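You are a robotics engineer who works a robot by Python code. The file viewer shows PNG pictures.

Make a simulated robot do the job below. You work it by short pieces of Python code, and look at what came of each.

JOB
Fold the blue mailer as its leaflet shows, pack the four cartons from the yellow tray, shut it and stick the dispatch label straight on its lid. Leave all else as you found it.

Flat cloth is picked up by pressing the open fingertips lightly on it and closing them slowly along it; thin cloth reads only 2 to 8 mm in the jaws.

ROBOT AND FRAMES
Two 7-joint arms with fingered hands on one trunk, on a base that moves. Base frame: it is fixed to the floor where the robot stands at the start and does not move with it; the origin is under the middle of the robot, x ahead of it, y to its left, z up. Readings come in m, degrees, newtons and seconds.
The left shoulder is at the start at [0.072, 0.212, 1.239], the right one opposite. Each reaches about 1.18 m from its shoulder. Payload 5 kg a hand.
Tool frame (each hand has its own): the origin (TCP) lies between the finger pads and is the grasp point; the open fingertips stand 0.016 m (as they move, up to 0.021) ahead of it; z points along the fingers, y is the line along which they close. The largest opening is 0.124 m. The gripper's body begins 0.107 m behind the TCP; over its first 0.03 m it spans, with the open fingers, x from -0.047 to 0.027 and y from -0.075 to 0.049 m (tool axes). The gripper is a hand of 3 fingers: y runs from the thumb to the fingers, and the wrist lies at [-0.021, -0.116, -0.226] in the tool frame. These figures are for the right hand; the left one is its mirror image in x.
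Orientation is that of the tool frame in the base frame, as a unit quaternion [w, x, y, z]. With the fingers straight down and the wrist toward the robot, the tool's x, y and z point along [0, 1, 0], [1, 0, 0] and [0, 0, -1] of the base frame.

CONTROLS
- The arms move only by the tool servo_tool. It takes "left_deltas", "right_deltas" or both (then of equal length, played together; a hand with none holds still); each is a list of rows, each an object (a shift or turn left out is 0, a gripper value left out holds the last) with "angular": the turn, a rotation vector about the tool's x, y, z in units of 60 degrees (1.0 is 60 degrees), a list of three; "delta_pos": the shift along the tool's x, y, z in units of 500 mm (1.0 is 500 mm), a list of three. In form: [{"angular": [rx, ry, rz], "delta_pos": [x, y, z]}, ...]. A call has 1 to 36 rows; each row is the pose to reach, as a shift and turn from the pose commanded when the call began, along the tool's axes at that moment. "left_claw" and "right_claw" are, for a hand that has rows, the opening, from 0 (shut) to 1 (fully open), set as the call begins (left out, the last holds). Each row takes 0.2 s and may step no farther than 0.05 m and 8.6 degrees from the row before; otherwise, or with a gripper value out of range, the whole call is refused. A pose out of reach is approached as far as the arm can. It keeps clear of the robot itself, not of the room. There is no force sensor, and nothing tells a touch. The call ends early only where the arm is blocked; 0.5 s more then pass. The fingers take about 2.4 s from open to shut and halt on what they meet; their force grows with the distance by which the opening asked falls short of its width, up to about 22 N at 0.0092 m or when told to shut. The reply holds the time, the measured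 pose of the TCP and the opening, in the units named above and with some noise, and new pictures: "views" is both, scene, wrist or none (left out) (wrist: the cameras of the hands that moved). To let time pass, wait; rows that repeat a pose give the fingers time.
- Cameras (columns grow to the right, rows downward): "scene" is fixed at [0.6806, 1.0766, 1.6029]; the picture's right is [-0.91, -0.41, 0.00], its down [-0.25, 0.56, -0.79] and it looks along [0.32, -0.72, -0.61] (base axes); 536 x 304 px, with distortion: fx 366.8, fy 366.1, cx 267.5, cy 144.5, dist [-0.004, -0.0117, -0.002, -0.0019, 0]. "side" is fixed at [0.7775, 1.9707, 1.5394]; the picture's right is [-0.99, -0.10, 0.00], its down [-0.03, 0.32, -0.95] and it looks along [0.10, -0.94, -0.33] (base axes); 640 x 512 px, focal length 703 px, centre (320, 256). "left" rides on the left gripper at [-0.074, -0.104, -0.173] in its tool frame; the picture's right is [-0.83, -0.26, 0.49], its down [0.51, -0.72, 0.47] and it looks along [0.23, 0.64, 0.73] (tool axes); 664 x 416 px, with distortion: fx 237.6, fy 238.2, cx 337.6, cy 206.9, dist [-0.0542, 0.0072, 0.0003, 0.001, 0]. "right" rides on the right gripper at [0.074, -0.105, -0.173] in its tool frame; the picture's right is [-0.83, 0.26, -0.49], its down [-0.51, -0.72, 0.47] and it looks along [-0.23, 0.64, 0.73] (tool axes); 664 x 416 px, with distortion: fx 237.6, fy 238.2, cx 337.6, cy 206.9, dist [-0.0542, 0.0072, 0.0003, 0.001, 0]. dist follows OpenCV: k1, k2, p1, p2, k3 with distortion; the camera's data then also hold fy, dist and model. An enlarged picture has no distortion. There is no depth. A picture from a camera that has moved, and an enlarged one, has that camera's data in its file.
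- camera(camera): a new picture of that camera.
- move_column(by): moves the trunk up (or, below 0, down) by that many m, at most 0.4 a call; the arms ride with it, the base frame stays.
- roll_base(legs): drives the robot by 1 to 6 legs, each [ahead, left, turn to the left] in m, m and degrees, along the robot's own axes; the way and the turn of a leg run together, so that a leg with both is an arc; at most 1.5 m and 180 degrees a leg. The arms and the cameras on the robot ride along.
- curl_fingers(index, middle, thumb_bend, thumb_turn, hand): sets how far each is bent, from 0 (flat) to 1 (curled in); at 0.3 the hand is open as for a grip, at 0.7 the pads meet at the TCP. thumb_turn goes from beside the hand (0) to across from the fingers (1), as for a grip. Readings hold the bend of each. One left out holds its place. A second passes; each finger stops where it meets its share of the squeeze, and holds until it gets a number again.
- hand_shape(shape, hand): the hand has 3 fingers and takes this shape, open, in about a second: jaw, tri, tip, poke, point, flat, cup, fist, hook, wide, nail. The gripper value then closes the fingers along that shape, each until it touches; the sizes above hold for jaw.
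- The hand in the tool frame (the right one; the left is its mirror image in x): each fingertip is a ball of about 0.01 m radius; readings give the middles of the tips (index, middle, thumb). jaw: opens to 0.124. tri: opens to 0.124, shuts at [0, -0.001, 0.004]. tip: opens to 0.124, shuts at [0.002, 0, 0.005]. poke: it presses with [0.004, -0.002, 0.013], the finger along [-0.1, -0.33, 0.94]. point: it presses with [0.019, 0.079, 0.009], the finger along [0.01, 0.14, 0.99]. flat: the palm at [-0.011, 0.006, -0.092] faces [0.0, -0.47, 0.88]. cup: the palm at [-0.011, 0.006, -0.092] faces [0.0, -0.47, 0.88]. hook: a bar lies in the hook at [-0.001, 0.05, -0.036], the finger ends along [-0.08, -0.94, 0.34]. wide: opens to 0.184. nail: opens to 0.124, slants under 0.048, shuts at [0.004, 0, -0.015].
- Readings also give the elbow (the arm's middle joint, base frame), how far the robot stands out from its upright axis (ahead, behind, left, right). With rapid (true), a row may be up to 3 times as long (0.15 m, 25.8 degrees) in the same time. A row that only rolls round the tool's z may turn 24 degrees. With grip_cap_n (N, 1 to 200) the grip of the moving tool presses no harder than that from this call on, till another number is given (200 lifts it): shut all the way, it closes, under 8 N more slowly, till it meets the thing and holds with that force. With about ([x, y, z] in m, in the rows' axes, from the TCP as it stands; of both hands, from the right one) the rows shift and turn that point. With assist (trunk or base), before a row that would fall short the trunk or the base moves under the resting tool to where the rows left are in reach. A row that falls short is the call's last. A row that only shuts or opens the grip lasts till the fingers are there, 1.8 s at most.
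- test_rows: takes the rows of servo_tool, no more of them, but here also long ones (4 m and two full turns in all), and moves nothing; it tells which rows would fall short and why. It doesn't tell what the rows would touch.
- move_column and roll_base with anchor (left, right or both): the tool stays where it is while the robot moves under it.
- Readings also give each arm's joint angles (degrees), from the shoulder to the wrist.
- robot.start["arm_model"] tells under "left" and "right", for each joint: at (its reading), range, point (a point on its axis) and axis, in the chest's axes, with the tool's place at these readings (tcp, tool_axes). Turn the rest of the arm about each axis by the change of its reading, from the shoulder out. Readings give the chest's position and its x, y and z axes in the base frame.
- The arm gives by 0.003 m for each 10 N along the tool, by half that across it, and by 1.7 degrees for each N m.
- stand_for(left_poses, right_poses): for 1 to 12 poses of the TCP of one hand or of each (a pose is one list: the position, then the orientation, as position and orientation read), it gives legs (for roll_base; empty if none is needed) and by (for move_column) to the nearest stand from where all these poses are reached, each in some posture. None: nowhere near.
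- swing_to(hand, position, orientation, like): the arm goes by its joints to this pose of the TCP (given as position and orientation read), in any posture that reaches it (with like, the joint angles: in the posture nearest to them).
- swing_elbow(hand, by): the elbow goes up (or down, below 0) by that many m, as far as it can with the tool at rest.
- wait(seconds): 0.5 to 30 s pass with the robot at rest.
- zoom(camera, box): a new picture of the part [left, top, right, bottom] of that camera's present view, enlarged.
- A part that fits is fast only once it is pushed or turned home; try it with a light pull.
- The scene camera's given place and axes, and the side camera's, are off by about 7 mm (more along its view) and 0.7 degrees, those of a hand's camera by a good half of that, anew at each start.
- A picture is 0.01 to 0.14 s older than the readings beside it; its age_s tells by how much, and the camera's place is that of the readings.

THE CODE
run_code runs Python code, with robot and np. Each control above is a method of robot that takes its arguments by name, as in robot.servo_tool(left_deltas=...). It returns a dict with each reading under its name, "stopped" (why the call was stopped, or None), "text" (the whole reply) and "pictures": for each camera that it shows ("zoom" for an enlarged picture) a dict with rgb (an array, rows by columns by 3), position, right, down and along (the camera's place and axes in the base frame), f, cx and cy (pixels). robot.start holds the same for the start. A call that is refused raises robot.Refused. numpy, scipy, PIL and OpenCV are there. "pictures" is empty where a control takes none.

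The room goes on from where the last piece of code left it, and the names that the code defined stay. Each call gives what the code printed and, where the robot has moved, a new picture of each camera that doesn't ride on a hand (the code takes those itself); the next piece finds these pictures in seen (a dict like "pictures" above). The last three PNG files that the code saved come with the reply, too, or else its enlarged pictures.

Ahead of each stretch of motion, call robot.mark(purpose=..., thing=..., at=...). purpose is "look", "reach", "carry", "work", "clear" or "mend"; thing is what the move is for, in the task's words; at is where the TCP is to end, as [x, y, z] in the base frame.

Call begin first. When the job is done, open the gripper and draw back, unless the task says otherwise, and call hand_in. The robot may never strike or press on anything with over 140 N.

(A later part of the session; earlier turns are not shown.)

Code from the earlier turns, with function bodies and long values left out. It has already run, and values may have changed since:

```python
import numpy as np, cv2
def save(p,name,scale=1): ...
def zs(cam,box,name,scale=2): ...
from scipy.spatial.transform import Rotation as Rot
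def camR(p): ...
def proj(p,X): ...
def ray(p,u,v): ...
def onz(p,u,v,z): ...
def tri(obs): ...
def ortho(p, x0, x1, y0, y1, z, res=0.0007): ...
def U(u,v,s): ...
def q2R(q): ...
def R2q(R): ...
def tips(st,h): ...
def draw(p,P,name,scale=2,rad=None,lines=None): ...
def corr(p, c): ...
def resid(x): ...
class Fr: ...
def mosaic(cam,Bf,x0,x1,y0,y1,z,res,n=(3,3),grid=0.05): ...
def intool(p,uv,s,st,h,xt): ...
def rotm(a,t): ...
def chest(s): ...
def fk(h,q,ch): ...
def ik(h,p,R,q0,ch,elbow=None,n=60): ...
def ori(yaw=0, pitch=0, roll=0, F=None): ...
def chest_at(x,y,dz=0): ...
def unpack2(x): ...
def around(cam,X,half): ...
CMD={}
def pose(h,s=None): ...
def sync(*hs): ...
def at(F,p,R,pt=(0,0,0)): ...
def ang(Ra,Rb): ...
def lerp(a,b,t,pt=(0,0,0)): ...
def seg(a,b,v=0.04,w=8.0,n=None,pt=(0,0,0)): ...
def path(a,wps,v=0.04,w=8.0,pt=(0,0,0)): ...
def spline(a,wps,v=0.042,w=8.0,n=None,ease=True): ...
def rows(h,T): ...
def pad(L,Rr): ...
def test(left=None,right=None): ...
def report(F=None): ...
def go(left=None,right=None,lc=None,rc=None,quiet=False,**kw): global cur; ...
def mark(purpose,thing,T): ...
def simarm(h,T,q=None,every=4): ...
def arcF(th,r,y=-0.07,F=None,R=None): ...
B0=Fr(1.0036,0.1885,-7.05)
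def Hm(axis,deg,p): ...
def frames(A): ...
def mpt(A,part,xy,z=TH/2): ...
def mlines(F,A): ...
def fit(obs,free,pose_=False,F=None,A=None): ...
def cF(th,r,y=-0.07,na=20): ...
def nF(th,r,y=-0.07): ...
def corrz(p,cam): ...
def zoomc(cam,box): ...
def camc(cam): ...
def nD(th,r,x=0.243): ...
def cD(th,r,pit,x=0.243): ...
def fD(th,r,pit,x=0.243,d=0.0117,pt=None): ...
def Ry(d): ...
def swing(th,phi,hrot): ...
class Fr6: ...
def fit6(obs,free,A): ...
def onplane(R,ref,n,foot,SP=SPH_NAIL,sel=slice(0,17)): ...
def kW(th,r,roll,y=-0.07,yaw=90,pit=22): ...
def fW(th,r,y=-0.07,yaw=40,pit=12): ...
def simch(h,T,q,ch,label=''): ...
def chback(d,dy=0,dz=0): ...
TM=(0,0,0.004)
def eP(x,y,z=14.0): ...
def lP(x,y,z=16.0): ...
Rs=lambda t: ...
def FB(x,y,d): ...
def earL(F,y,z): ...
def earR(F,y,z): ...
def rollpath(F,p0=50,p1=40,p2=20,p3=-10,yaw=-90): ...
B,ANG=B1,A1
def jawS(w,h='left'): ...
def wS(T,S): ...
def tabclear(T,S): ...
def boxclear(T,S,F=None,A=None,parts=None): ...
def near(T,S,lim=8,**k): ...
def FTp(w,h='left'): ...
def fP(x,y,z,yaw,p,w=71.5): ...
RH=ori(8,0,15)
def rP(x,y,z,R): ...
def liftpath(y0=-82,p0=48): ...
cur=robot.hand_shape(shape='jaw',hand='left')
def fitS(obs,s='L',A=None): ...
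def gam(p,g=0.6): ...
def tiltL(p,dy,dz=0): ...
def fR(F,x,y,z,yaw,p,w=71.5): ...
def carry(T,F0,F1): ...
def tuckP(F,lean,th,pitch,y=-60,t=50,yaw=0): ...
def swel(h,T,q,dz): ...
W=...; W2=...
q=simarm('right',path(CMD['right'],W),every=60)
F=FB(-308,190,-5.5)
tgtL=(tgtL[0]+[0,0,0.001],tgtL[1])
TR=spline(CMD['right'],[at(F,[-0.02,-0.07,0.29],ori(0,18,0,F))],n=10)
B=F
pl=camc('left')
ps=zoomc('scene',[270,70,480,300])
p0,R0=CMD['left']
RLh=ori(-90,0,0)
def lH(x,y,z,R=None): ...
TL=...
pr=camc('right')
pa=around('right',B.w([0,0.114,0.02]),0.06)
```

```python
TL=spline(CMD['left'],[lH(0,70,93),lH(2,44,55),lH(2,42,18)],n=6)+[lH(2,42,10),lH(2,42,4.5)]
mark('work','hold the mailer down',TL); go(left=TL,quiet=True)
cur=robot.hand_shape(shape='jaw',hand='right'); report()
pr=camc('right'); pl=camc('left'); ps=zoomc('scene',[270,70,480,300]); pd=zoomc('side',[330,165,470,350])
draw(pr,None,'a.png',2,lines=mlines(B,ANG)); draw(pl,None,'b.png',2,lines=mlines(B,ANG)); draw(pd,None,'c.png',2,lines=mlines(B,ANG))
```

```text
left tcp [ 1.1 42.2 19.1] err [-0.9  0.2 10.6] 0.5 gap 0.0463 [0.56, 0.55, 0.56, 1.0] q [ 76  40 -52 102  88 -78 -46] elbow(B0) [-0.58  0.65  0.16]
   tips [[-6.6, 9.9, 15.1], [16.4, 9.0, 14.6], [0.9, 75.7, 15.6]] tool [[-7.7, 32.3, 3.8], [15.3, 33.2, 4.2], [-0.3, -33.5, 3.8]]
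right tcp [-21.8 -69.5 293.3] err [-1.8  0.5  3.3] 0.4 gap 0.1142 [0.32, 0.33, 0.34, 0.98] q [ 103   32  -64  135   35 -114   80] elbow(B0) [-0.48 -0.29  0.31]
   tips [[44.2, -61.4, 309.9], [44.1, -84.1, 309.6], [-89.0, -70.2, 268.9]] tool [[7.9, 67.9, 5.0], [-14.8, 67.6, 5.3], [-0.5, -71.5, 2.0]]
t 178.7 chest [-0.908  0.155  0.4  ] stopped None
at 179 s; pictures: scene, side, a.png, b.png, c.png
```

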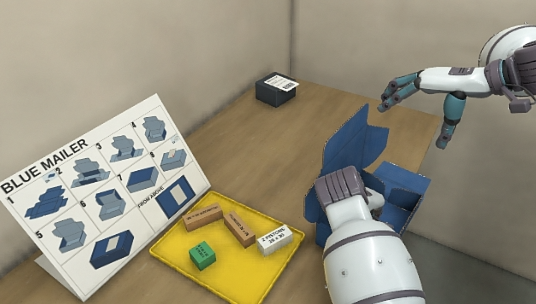

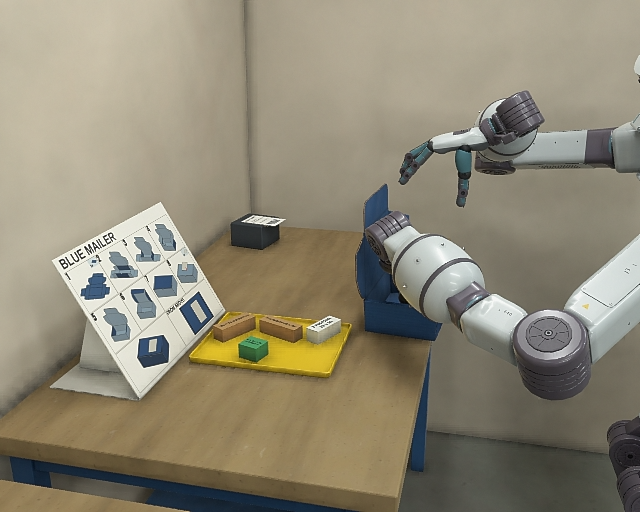

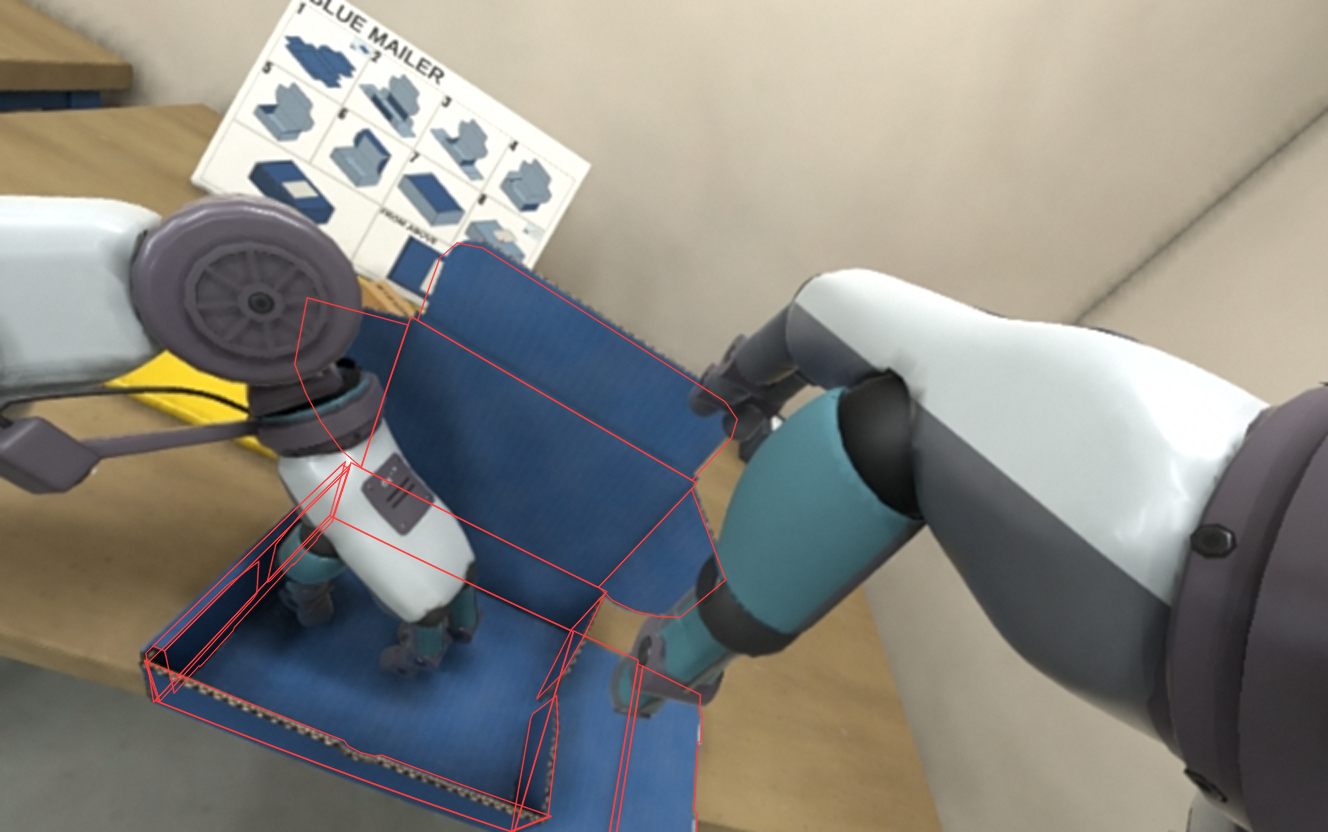

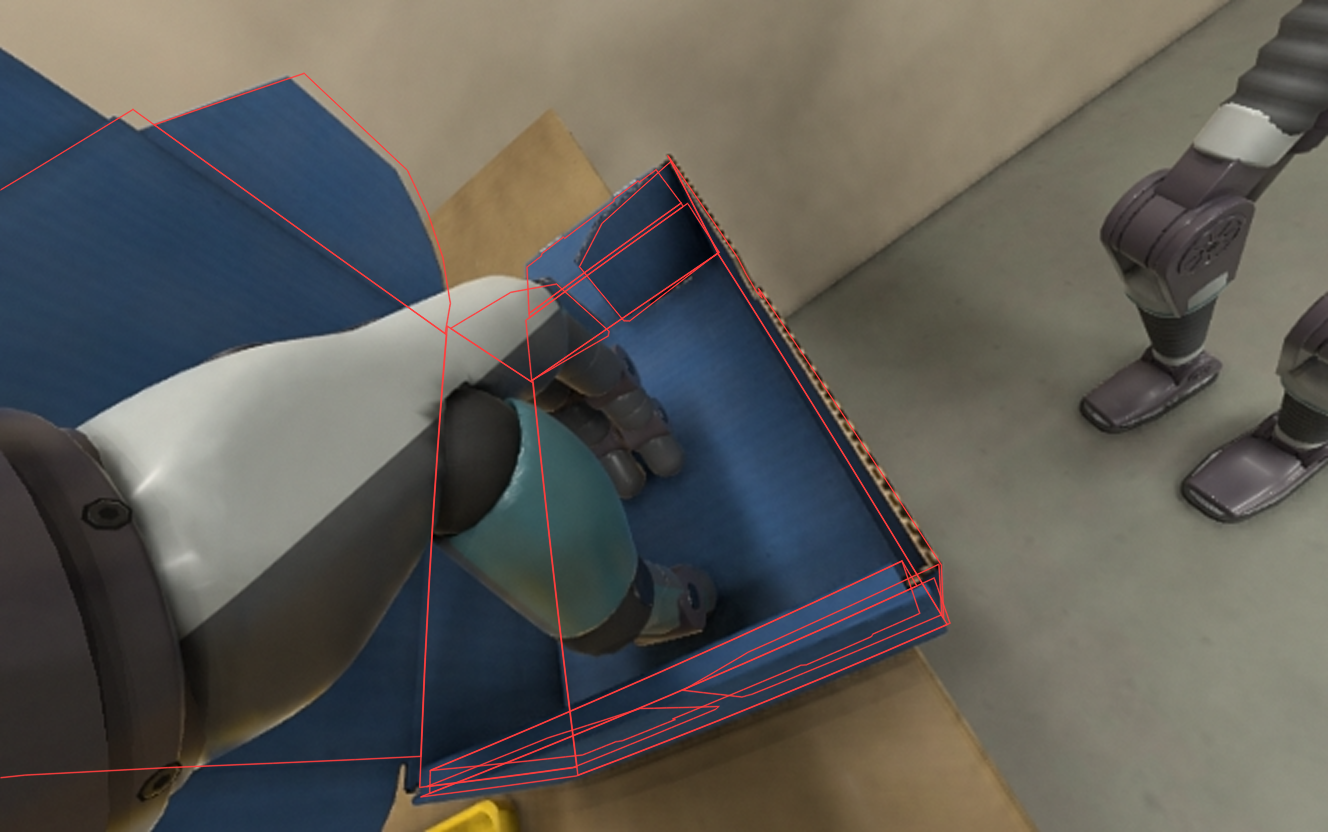

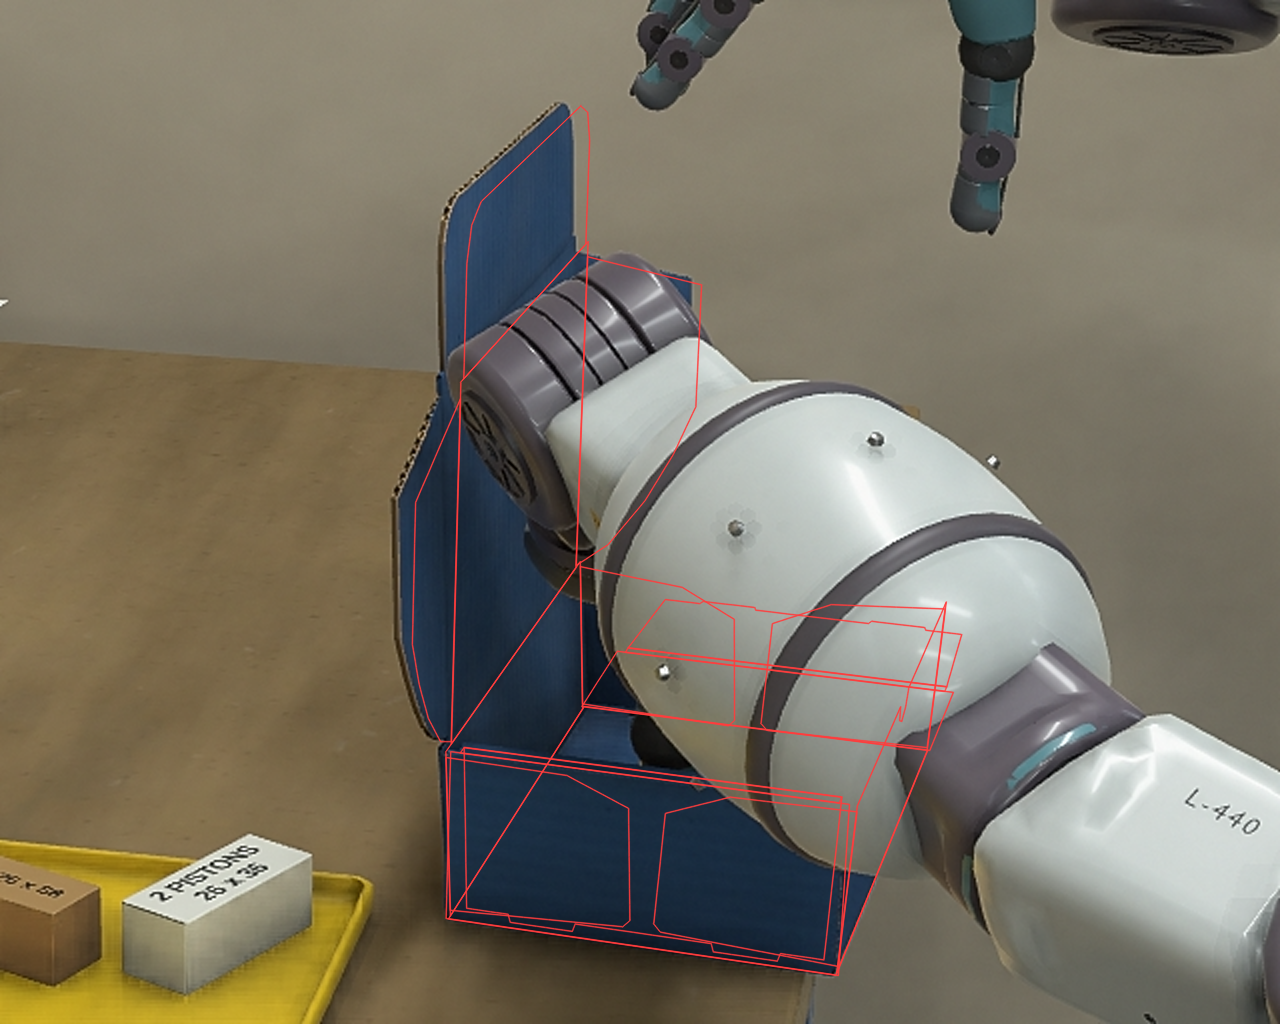

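```python
obs=[(pr,(701,696),2,'bR',(73.5,-272)),(pr,(640,662),2,'sR',(80.5,-195)),(pr,(140,662),2,'F',(-152.5,119)),(pr,(548,819),2,'F',(-152.5,-119)),(pr,(604,590),2,'K',(152,-118)),(pr,(414,316),2,'lid',(306,109.5)),
(pl,(668,157),2,'F',(-152.5,-119)),(pl,(935,570),2,'F',(-152.5,119)),(pl,(113,117),2,'lid',(306,-109.5)),(pl,(290,76),2,'dR',(277,-173.5)),(pl,(528,264),2,'bR',(73.5,-272)),
(pd,(447,918),2,'base',(80,121)),(pd,(839,975),2,'base',(-80,121)),(pd,(574,237),2,'lid',(306,-109.5)),(pd,(440,375),2,'lid',(306,109.5)),(pd,(441,745),2,'K',(152,118)),(pd,(395,498),2,'dL',(277,173.5)),(pd,(691,278),2,'dR',(277,-173.5)),(pd,(443,221),2,'tuck',(360,103))]
B,ANG=fit(obs,['F','K','lid','dR','dL'],True)
def tuckP(lean,th,pitch,y=-5,t=48,roll=20,dz=0):
    A=dict(ANG,lid=90-ANG['K']-lean,tuck=th); P=mpt(A,'tuck',(306+t,y))+[0,0,dz/1000]
    return at(B,P,ori(0,pitch,0)@Ry(roll),(0,0,0.004)),A
print(Ry(20).round(2))
def handclear(TLp,SL_,TRp,SR_):
    a=wS(TLp,SL_);b=wS(TRp,SR_); d=np.linalg.norm(a[:,None]-b[None],axis=2)-SL_[:,3][:,None]-SR_[:,3][None]
    return round(d.min()*1000),np.unravel_index(d.argmin(),d.shape)
l0=90-ANG['K']-ANG['lid']; print('lean',l0)
KEY=[(l0,0,18),(l0+5,22,34),(15,48,46),(24,76,54),(33,100,59),(40,118,62),(52,108,52),(64,95,40),(74,84,28),(48,78,32)]
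for k in KEY:
    T,A=tuckP(*k); print(k,(B.l(T[0])*1000).round(),handclear(pose('left'),jawS(33),T,jawS(11.5,'right')),near(T,jawS(11.5,'right'),A=A))
q=simarm('right',path(CMD['right'],[tuckP(*k)[0] for k in KEY]),every=3)
```

```text
{'F': np.float64(87.0), 'K': np.float64(86.0), 'lid': np.float64(1.4), 'dR': np.float64(41.6), 'dL': np.float64(-1.0)} pose(B0) [-308.6  190.     0. ] -5.79 res mm [-0.8  0.3 -2.  -0.6  1.6 -1.   1.  -0.6  2.2  1.1  2.5 -2.5  0.8 -1.5
  1.5 -0.8  4.3  1.3  1.5  0.5  0.1  1.1  0.  -0.1 -1.   0.1 -0.5  1.3
  0.4  1.9  0.7  2.3 -0.1  0.7 -0.5  0.8 -0.   8.4]
[[ 0.94  0.   -0.34]
 [ 0.    1.    0.  ]
 [ 0.34  0.    0.94]]
lean 2.594677814004017
(np.float64(2.594677814004017), 0, 18) [ 92.  -4. 279.] (82, (np.int64(23), np.int64(15))) {'tuck': (np.float64(-2.0), 6)}
(np.float64(7.594677814004017), 22, 34) [ 91.  -4. 276.] (61, (np.int64(23), np.int64(24))) {'tuck': (np.float64(-1.9), 6)}
(15, 48, 46) [ 96.  -4. 265.] (40, (np.int64(23), np.int64(24))) {'tuck': (np.float64(-1.0), 6)}
(24, 76, 54) [106.  -4. 246.] (2, (np.int64(24), np.int64(24))) {'tuck': (np.float64(-0.2), 12)}
(33, 100, 59) [121.  -4. 223.] (-19, (np.int64(24), np.int64(24))) {'tuck': (np.float64(-0.4), 12)}
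(40, 118, 62) [133.  -4. 203.] (-1, (np.int64(24), np.int64(24))) {'tuck': (np.float64(-1.3), 0)}
(52, 108, 52) [163.  -4. 197.] (-23, (np.int64(22), np.int64(24))) {'tuck': (np.float64(-0.3), 12)}
(64, 95, 40) [196.  -4. 185.] (-46, (np.int64(23), np.int64(24))) {'tuck': (np.float64(-0.6), 6)}
(74, 84, 28) [222.  -4. 167.] (-36, (np.int64(23), np.int64(24))) {'tuck': (np.float64(-1.7), 6)}
(48, 78, 32) [173.  -4. 221.] (-26, (np.int64(23), np.int64(24))) {'tuck': (np.float64(-0.2), 12)}
0 [ 106.   29.  -68.  129.   33. -115.   78.] 0.0 elbow [-0.47 -0.27  0.32] fore [-0.48 -0.02  0.41]
3 [ 115.   19.  -80.  109.   32. -115.   72.] 0.0 elbow [-0.43 -0.18  0.38] fore [-0.41  0.08  0.42]
6 [ 121.   19.  -97.  115.   16. -115.   88.] 0.0027 elbow [-0.43 -0.18  0.42] fore [-0.44  0.08  0.39]
7 [ 125.   17. -105.  116.   14. -115.   95.] 0.0063 elbow [-0.43 -0.17  0.44] fore [-0.44  0.09  0.38]
8 [ 128.   14. -115.  114.   12. -115.  105.] 0.0141 elbow [-0.43 -0.14  0.47] fore [-0.44  0.1   0.36]
9 [ 131.    9. -125.  111.   13. -115.  115.] 0.014 elbow [-0.43 -0.11  0.49] fore [-0.43  0.11  0.34]
10 [ 134.    4. -133.  108.   17. -115.  124.] 0.0077 elbow [-0.43 -0.07  0.51] fore [-0.42  0.13  0.32]
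12 [ 135.    7. -129.  106.   23. -105.  119.] 0.0 elbow [-0.43 -0.09  0.52] fore [-0.4   0.11  0.35]
15 [ 135.   10. -125.   97.   35.  -88.  106.] 0.0 elbow [-0.43 -0.12  0.52] fore [-0.36  0.1   0.38]
18 [ 139.   12. -122.  103.   40.  -91.  104.] 0.0 elbow [-0.45 -0.13  0.56] fore [-0.39  0.1   0.43]
at 179 s; pictures: none, as the robot has not moved
```

```python
def tuckP(lean,th,pitch,y=-15,t=48,roll=20,dz=0):
    A=dict(ANG,lid=90-ANG['K']-lean,tuck=th); P=mpt(A,'tuck',(306+t,y))+[0,0,dz/1000]
    return at(B,P,ori(0,pitch,0)@Rot.from_euler('y',roll,degrees=True).as_matrix(),(0,0,0.004)),A
for k in KEY:
    T,A=tuckP(*k); print(np.round(k),(B.l(T[0])*1000).round(),handclear(pose('left'),jawS(33),T,jawS(11.5,'right')),near(T,jawS(11.5,'right'),A=A))
T0=tuckP(*KEY[0])[0]
TRa=spline(CMD['right'],[(T0[0]+B.R@np.array([-0.045,-0.02,0.034]),lerp(CMD['right'],T0,0.6)[1]),(T0[0]+B.R@np.array([-0.008,-0.009,0.026]),T0[1]),T0],n=8)
for T,w in zip(TRa,[66,61,56,51,46,41,36,32]): print(near(T,jawS(w,'right')))
q=simarm('right',TRa+path(T0,[tuckP(*k)[0] for k in KEY]),every=3)
```

```text
[ 3.  0. 18.] [ 92. -16. 279.] (115, (np.int64(23), np.int64(12))) {'tuck': (np.float64(-1.2), 0)}
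[ 8. 22. 34.] [ 91. -16. 276.] (115, (np.int64(23), np.int64(12))) {'tuck': (np.float64(-1.1), 0)}
[15 48 46] [ 96. -16. 265.] (111, (np.int64(21), np.int64(13))) {'tuck': (np.float64(-0.5), 0)}
[24 76 54] [106. -16. 246.] (95, (np.int64(19), np.int64(15))) {'tuck': (np.float64(-0.2), 12)}
[ 33 100  59] [121. -16. 223.] (75, (np.int64(19), np.int64(15))) {'tuck': (np.float64(-0.7), 6)}
[ 40 118  62] [133. -16. 203.] (63, (np.int64(11), np.int64(15))) {'tuck': (np.float64(-1.9), 6)}
[ 52 108  52] [163. -16. 197.] (79, (np.int64(18), np.int64(24))) {'tuck': (np.float64(-0.3), 12)}
[64 95 40] [196. -16. 185.] (86, (np.int64(22), np.int64(24))) {'tuck': (np.float64(-0.2), 12)}
[74 84 28] [222. -16. 167.] (92, (np.int64(23), np.int64(24))) {'tuck': (np.float64(-0.9), 0)}
[48 78 32] [173. -16. 221.] (112, (np.int64(23), np.int64(24))) {'tuck': (np.float64(-0.2), 12)}
{}
{}
{}
{}
{}
{}
{}
{}
0 [ 103.   33.  -63.  133.   35. -112.   80.] 0.0 elbow [-0.48 -0.29  0.31] fore [-0.5  -0.05  0.41]
3 [ 101.   33.  -59.  127.   35. -100.   79.] 0.0 elbow [-0.49 -0.3   0.29] fore [-0.47 -0.06  0.41]
6 [ 96.  34. -57. 121.  33. -87.  79.] 0.0 elbow [-0.5  -0.3   0.26] fore [-0.44 -0.07  0.37]
9 [ 93.  35. -60. 124.  22. -83.  80.] 0.0 elbow [-0.52 -0.31  0.24] fore [-0.46 -0.07  0.34]
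12 [ 87.  37. -66. 128.  -6. -74.  84.] 0.0 elbow [-0.54 -0.33  0.2 ] fore [-0.49 -0.08  0.27]
15 [ 78.  37. -71. 119. -37. -62.  95.] 0.0 elbow [-0.58 -0.32  0.15] fore [-0.48 -0.08  0.18]
18 [ 84.  36. -69. 114. -12. -62.  89.] 0.0 elbow [-0.55 -0.32  0.18] fore [-0.44 -0.08  0.22]
21 [ 91.  34. -69. 105.  14. -61.  82.] 0.0 elbow [-0.52 -0.3   0.22] fore [-0.38 -0.08  0.26]
23 [ 92.  36. -67. 114.  12. -68.  83.] 0.0 elbow [-0.52 -0.32  0.23] fore [-0.42 -0.08  0.29]
at 179 s; pictures: none, as the robot has not moved
```

```python
OFFR=np.array([0.001,0,-0.0025])
def offR(T): return (T[0]+B.R@OFFR,T[1])
TR=[offR(T) for T in TRa]
mark('reach','tuck flap of the mailer',TR); go(right=TR,rc=0.25)
pr=camc('right'); pd=zoomc('side',[330,120,480,300])
draw(pr,tips(cur,'right'),'a.png',2,0.01,lines=mlines(B,ANG)); draw(pd,tips(cur,'right'),'c.png',2,0.01,lines=mlines(B,ANG))
```

```text
left tcp [ 1.5 42.5 19. ] err [-0.9  0.5 10.5] 0.3 gap 0.0481 [0.55, 0.55, 0.55, 1.0] q [ 76  41 -52 102  88 -78 -46] elbow(B0) [-0.58  0.65  0.16]
   tips [[-7.1, 8.7, 14.9], [16.9, 9.4, 14.7], [2.3, 76.0, 16.0]] tool [[-8.7, 33.8, 3.9], [15.3, 33.2, 4.2], [0.8, -33.5, 3.1]]
right tcp [ 91.2 -15.4 278. ] err [-2.2  1.   1.6] 0.5 gap 0.0292 [0.6, 0.6, 0.61, 1.0] q [ 97  34 -61 121  32 -85  81] elbow(B0) [-0.5  -0.31  0.26]
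   tips [[116.0, -7.0, 283.6], [119.1, -27.7, 276.8], [67.4, -15.0, 266.5]] tool [[7.0, 25.3, 5.2], [-14.9, 26.0, 5.2], [-0.8, -26.3, 3.3]]
t 181.8 chest [-0.908  0.155  0.399] stopped None
at 182 s; pictures: scene, side, a.png, c.png
```

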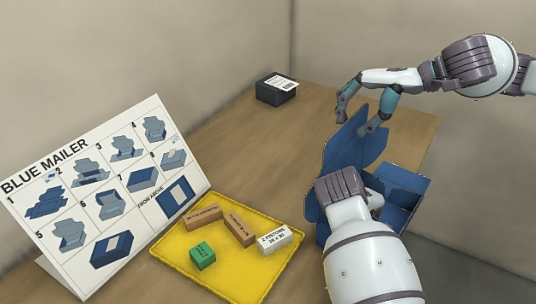

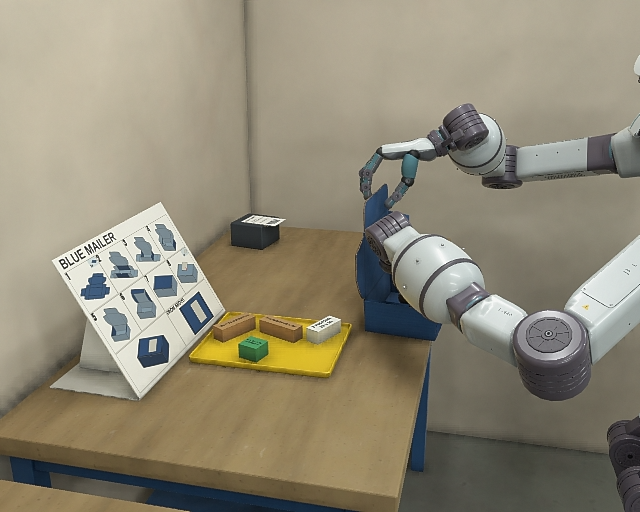

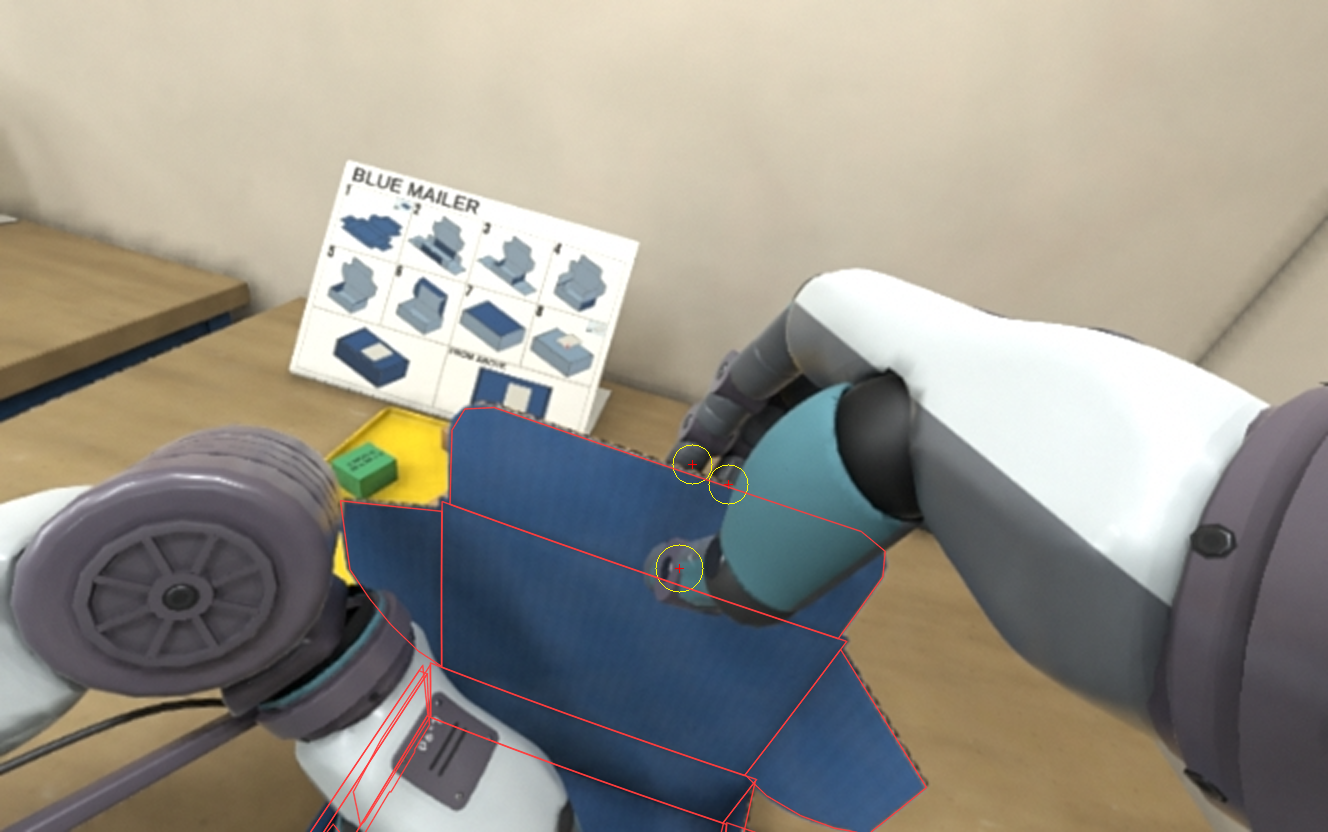

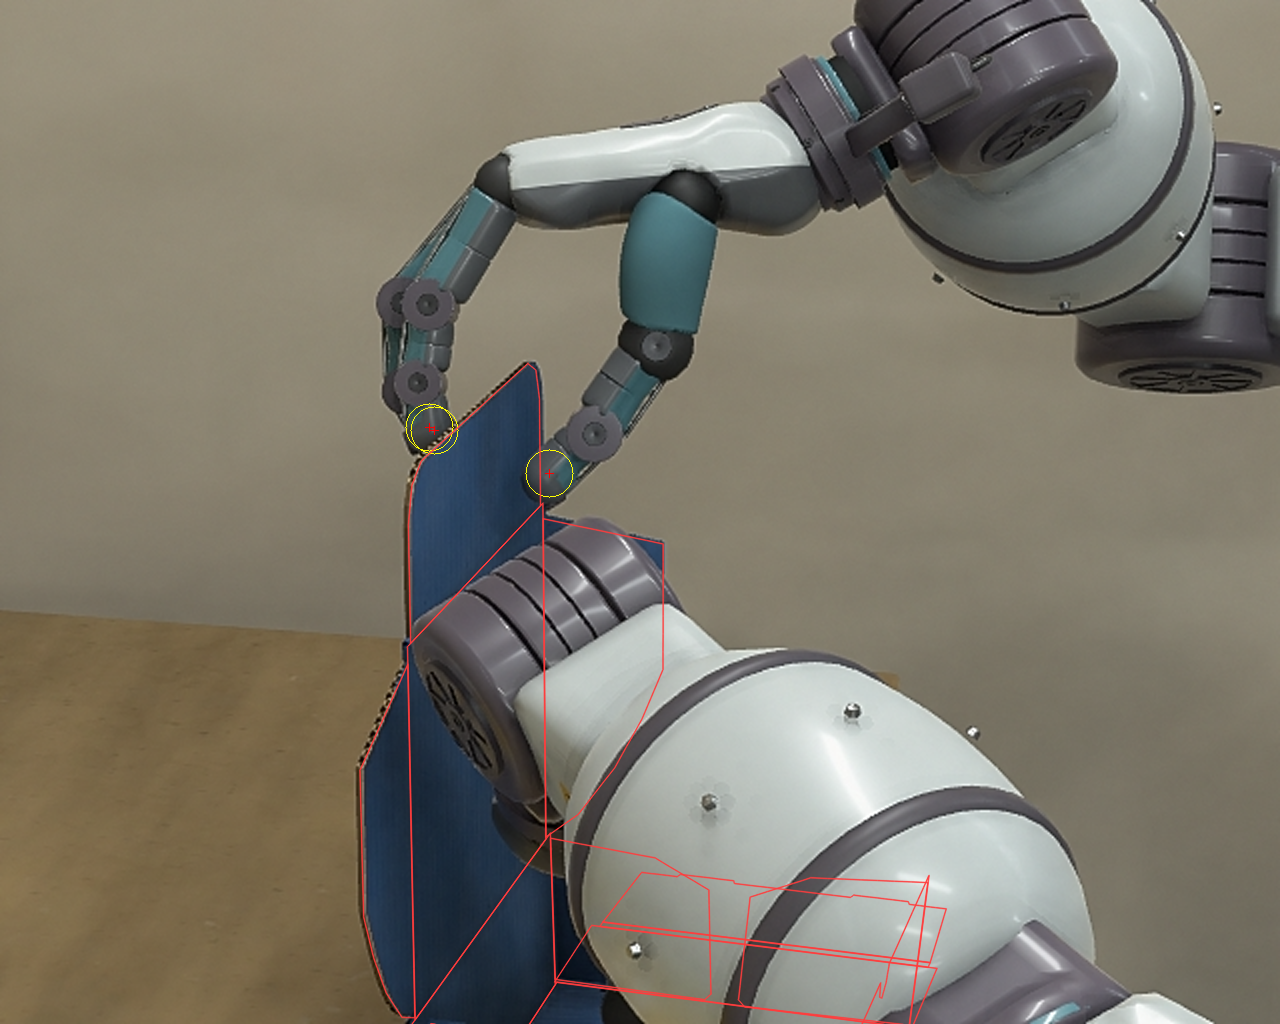

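```python
mark('work','tuck flap of the mailer',tuckP(*KEY[5])[0]); go(right=[CMD['right']],rc=0.0)
KK=[(l0+1,8,26),(l0+5,22,34),(11,35,40),(15,48,46)]
TR=[offR(tuckP(*k)[0]) for k in KK]; go(right=TR)
A=tuckP(*KK[-1])[1]
pr=camc('right'); pd=zoomc('side',[330,120,480,300])
draw(pr,tips(cur,'right'),'a.png',2,0.01,lines=mlines(B,A)); draw(pd,tips(cur,'right'),'c.png',2,0.01,lines=mlines(B,A))
```

```text
left tcp [ 1.6 42.4 19.3] err [-0.8  0.4 10.8] 0.2 gap 0.0438 [0.56, 0.56, 0.56, 1.0] q [ 76  41 -52 102  89 -77 -46] elbow(B0) [-0.57  0.65  0.16]
   tips [[-6.3, 10.6, 14.2], [16.8, 10.1, 15.2], [0.7, 73.3, 16.7]] tool [[-8.0, 31.8, 5.1], [15.1, 32.4, 4.2], [-0.7, -30.9, 2.5]]
right tcp [ 91.  -15.8 277.6] err [-2.5  0.6  1.2] 0.4 gap 0.0 [0.69, 0.71, 0.7, 1.0] q [ 97  34 -61 121  32 -85  81] elbow(B0) [-0.5  -0.31  0.26]
   tips [[100.0, -5.4, 277.5], [100.5, -28.5, 271.9], [82.0, -14.6, 269.9]] tool [[8.8, 8.5, 6.3], [-14.8, 7.2, 3.6], [-0.5, -11.0, 4.6]]
t 183.2 chest [-0.908  0.155  0.399] stopped None
left tcp [ 1.4 42.3 19. ] err [-1.   0.3 10.5] 0.7 gap 0.046 [0.56, 0.55, 0.54, 1.0] q [ 76  41 -52 102  89 -77 -47] elbow(B0) [-0.58  0.65  0.15]
   tips [[-6.4, 10.4, 14.3], [16.3, 9.2, 14.6], [0.8, 74.3, 16.1]] tool [[-8.0, 31.8, 5.1], [14.7, 33.1, 4.8], [-0.4, -32.1, 2.5]]
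right tcp [ 96.7 -14.  268.8] err [0.2 2.4 6.2] 0.4 gap 0.0 [0.68, 0.71, 0.7, 1.0] q [ 89  38 -68 128  -6 -75  86] elbow(B0) [-0.54 -0.33  0.21]
   tips [[106.0, -9.7, 273.0], [109.1, -26.6, 268.3], [92.6, -12.4, 260.5]] tool [[2.6, 9.5, 5.1], [-15.1, 8.2, 4.5], [0.5, -8.8, 3.2]]
t 184.7 chest [-0.908  0.156  0.399] stopped None
at 185 s; pictures: scene, side, a.png, c.png
```

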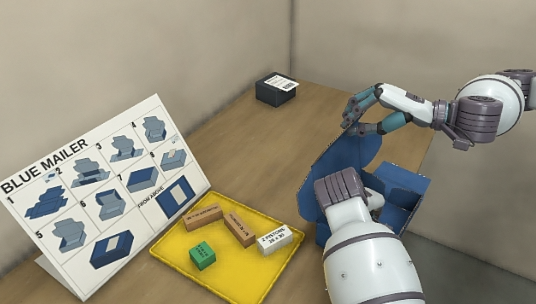

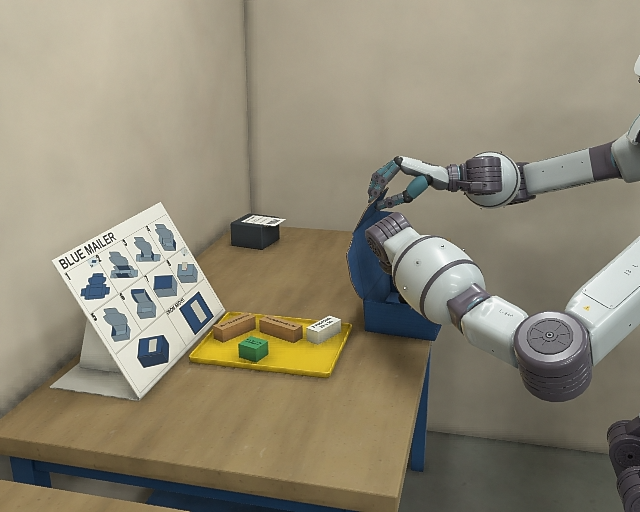

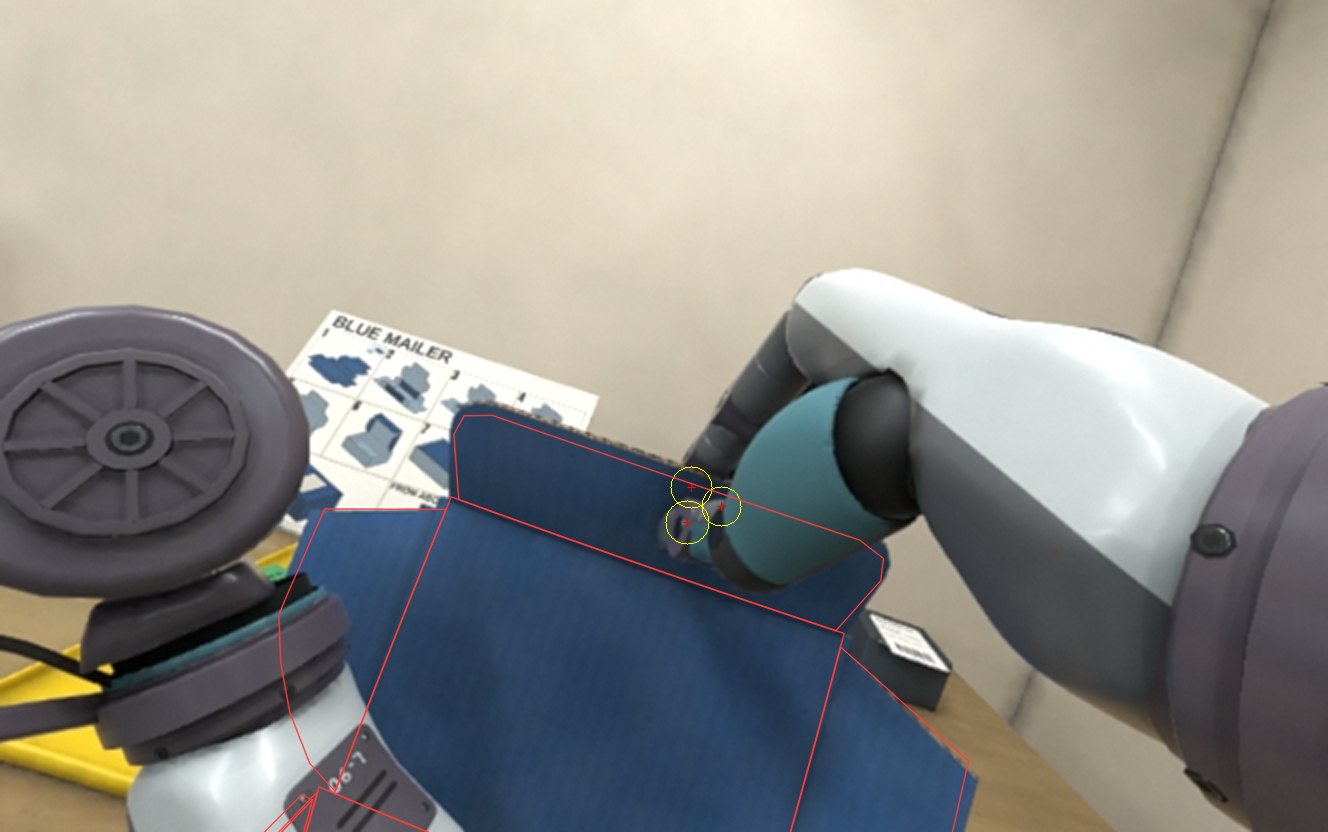

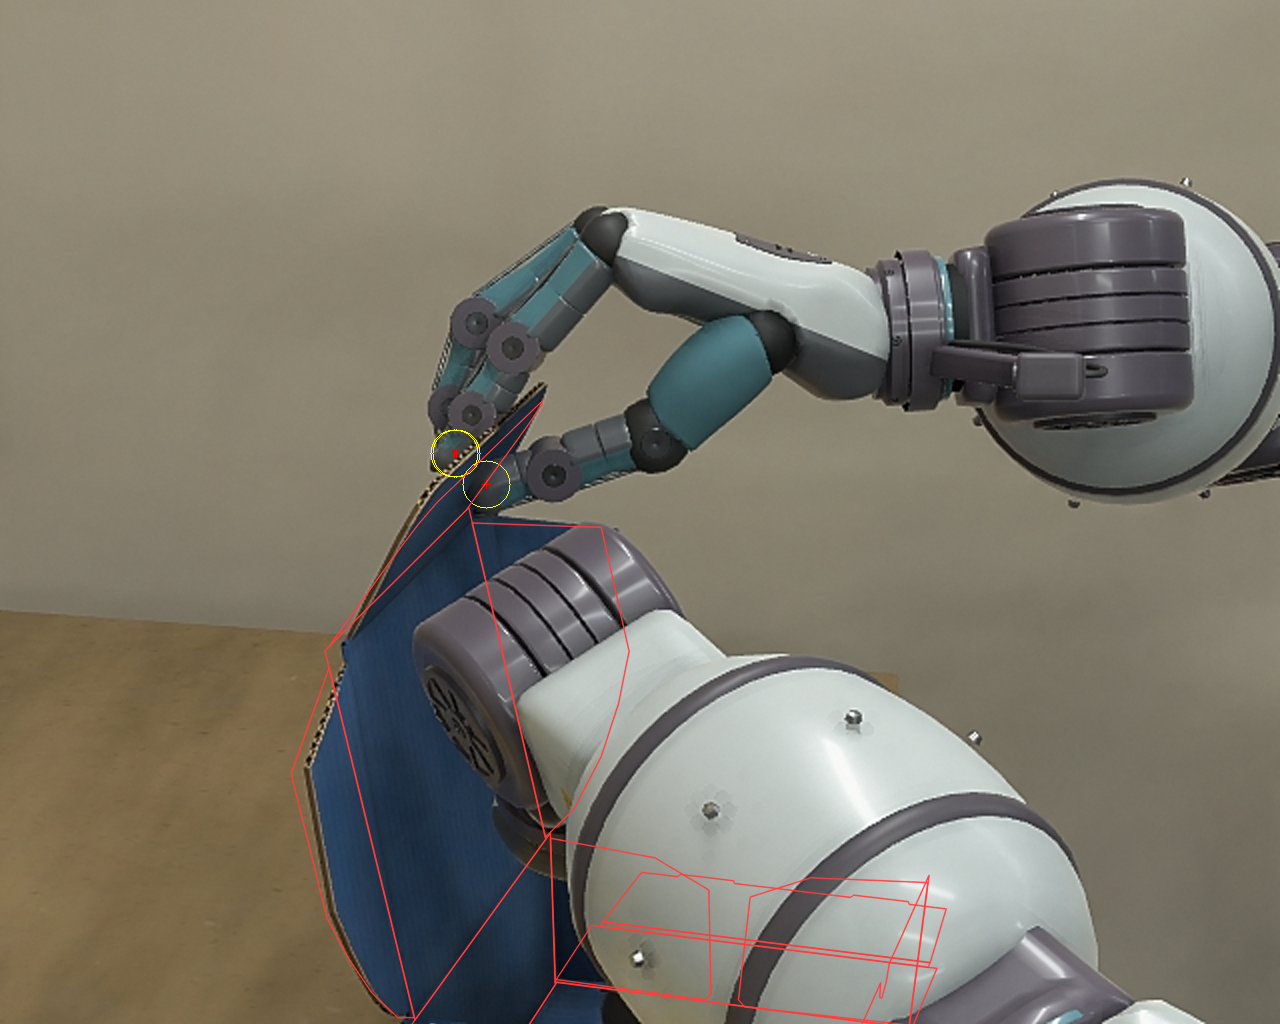

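```python
KK=[(19,62,52),(24,76,58),(29,90,63),(34,103,67),(38,114,70),(40,121,72)]
TR=[offR(tuckP(*k)[0]) for k in KK]
print([handclear(pose('left'),jawS(33),T,jawS(11.5,'right'))[0] for T in TR]); simarm('right',TR,every=5)
go(right=TR)
A=tuckP(*KK[-1])[1]
pr=camc('right'); pd=zoomc('side',[310,150,460,330])
draw(pr,tips(cur,'right'),'a.png',2,0.01,lines=mlines(B,A)); draw(pd,tips(cur,'right'),'c.png',2,0.01,lines=mlines(B,A))
```

```text
[104, 90, 77, 66, 57, 50]
0 [ 86.  38. -70. 127. -16. -72.  88.] 0.0 elbow [-0.55 -0.33  0.2 ] fore [-0.49 -0.08  0.25]
5 [ 77.  37. -74. 116. -53. -61. 103.] 0.0 elbow [-0.58 -0.32  0.14] fore [-0.48 -0.08  0.15]
left tcp [ 1.5 42.3 19. ] err [-0.9  0.3 10.5] 0.7 gap 0.0461 [0.56, 0.55, 0.54, 1.0] q [ 76  41 -52 102  89 -77 -47] elbow(B0) [-0.58  0.65  0.16]
   tips [[-6.4, 10.4, 14.3], [16.3, 9.2, 14.6], [1.0, 74.4, 16.1]] tool [[-8.0, 31.8, 5.1], [14.7, 33.1, 4.8], [-0.4, -32.1, 2.5]]
right tcp [133.3 -13.2 204.8] err [-0.2  3.2  7.1] 1.1 gap 0.0 [0.69, 0.7, 0.7, 1.0] q [ 77  37 -75 115 -54 -61 103] elbow(B0) [-0.58 -0.32  0.14]
   tips [[138.0, -8.2, 211.3], [145.0, -26.8, 210.8], [133.7, -12.9, 194.3]] tool [[3.8, 7.6, 4.2], [-16.1, 9.1, 4.2], [-0.9, -9.9, 3.3]]
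t 186.4 chest [-0.908  0.155  0.4  ] stopped None
at 186 s; pictures: scene, side, a.png, c.png
```

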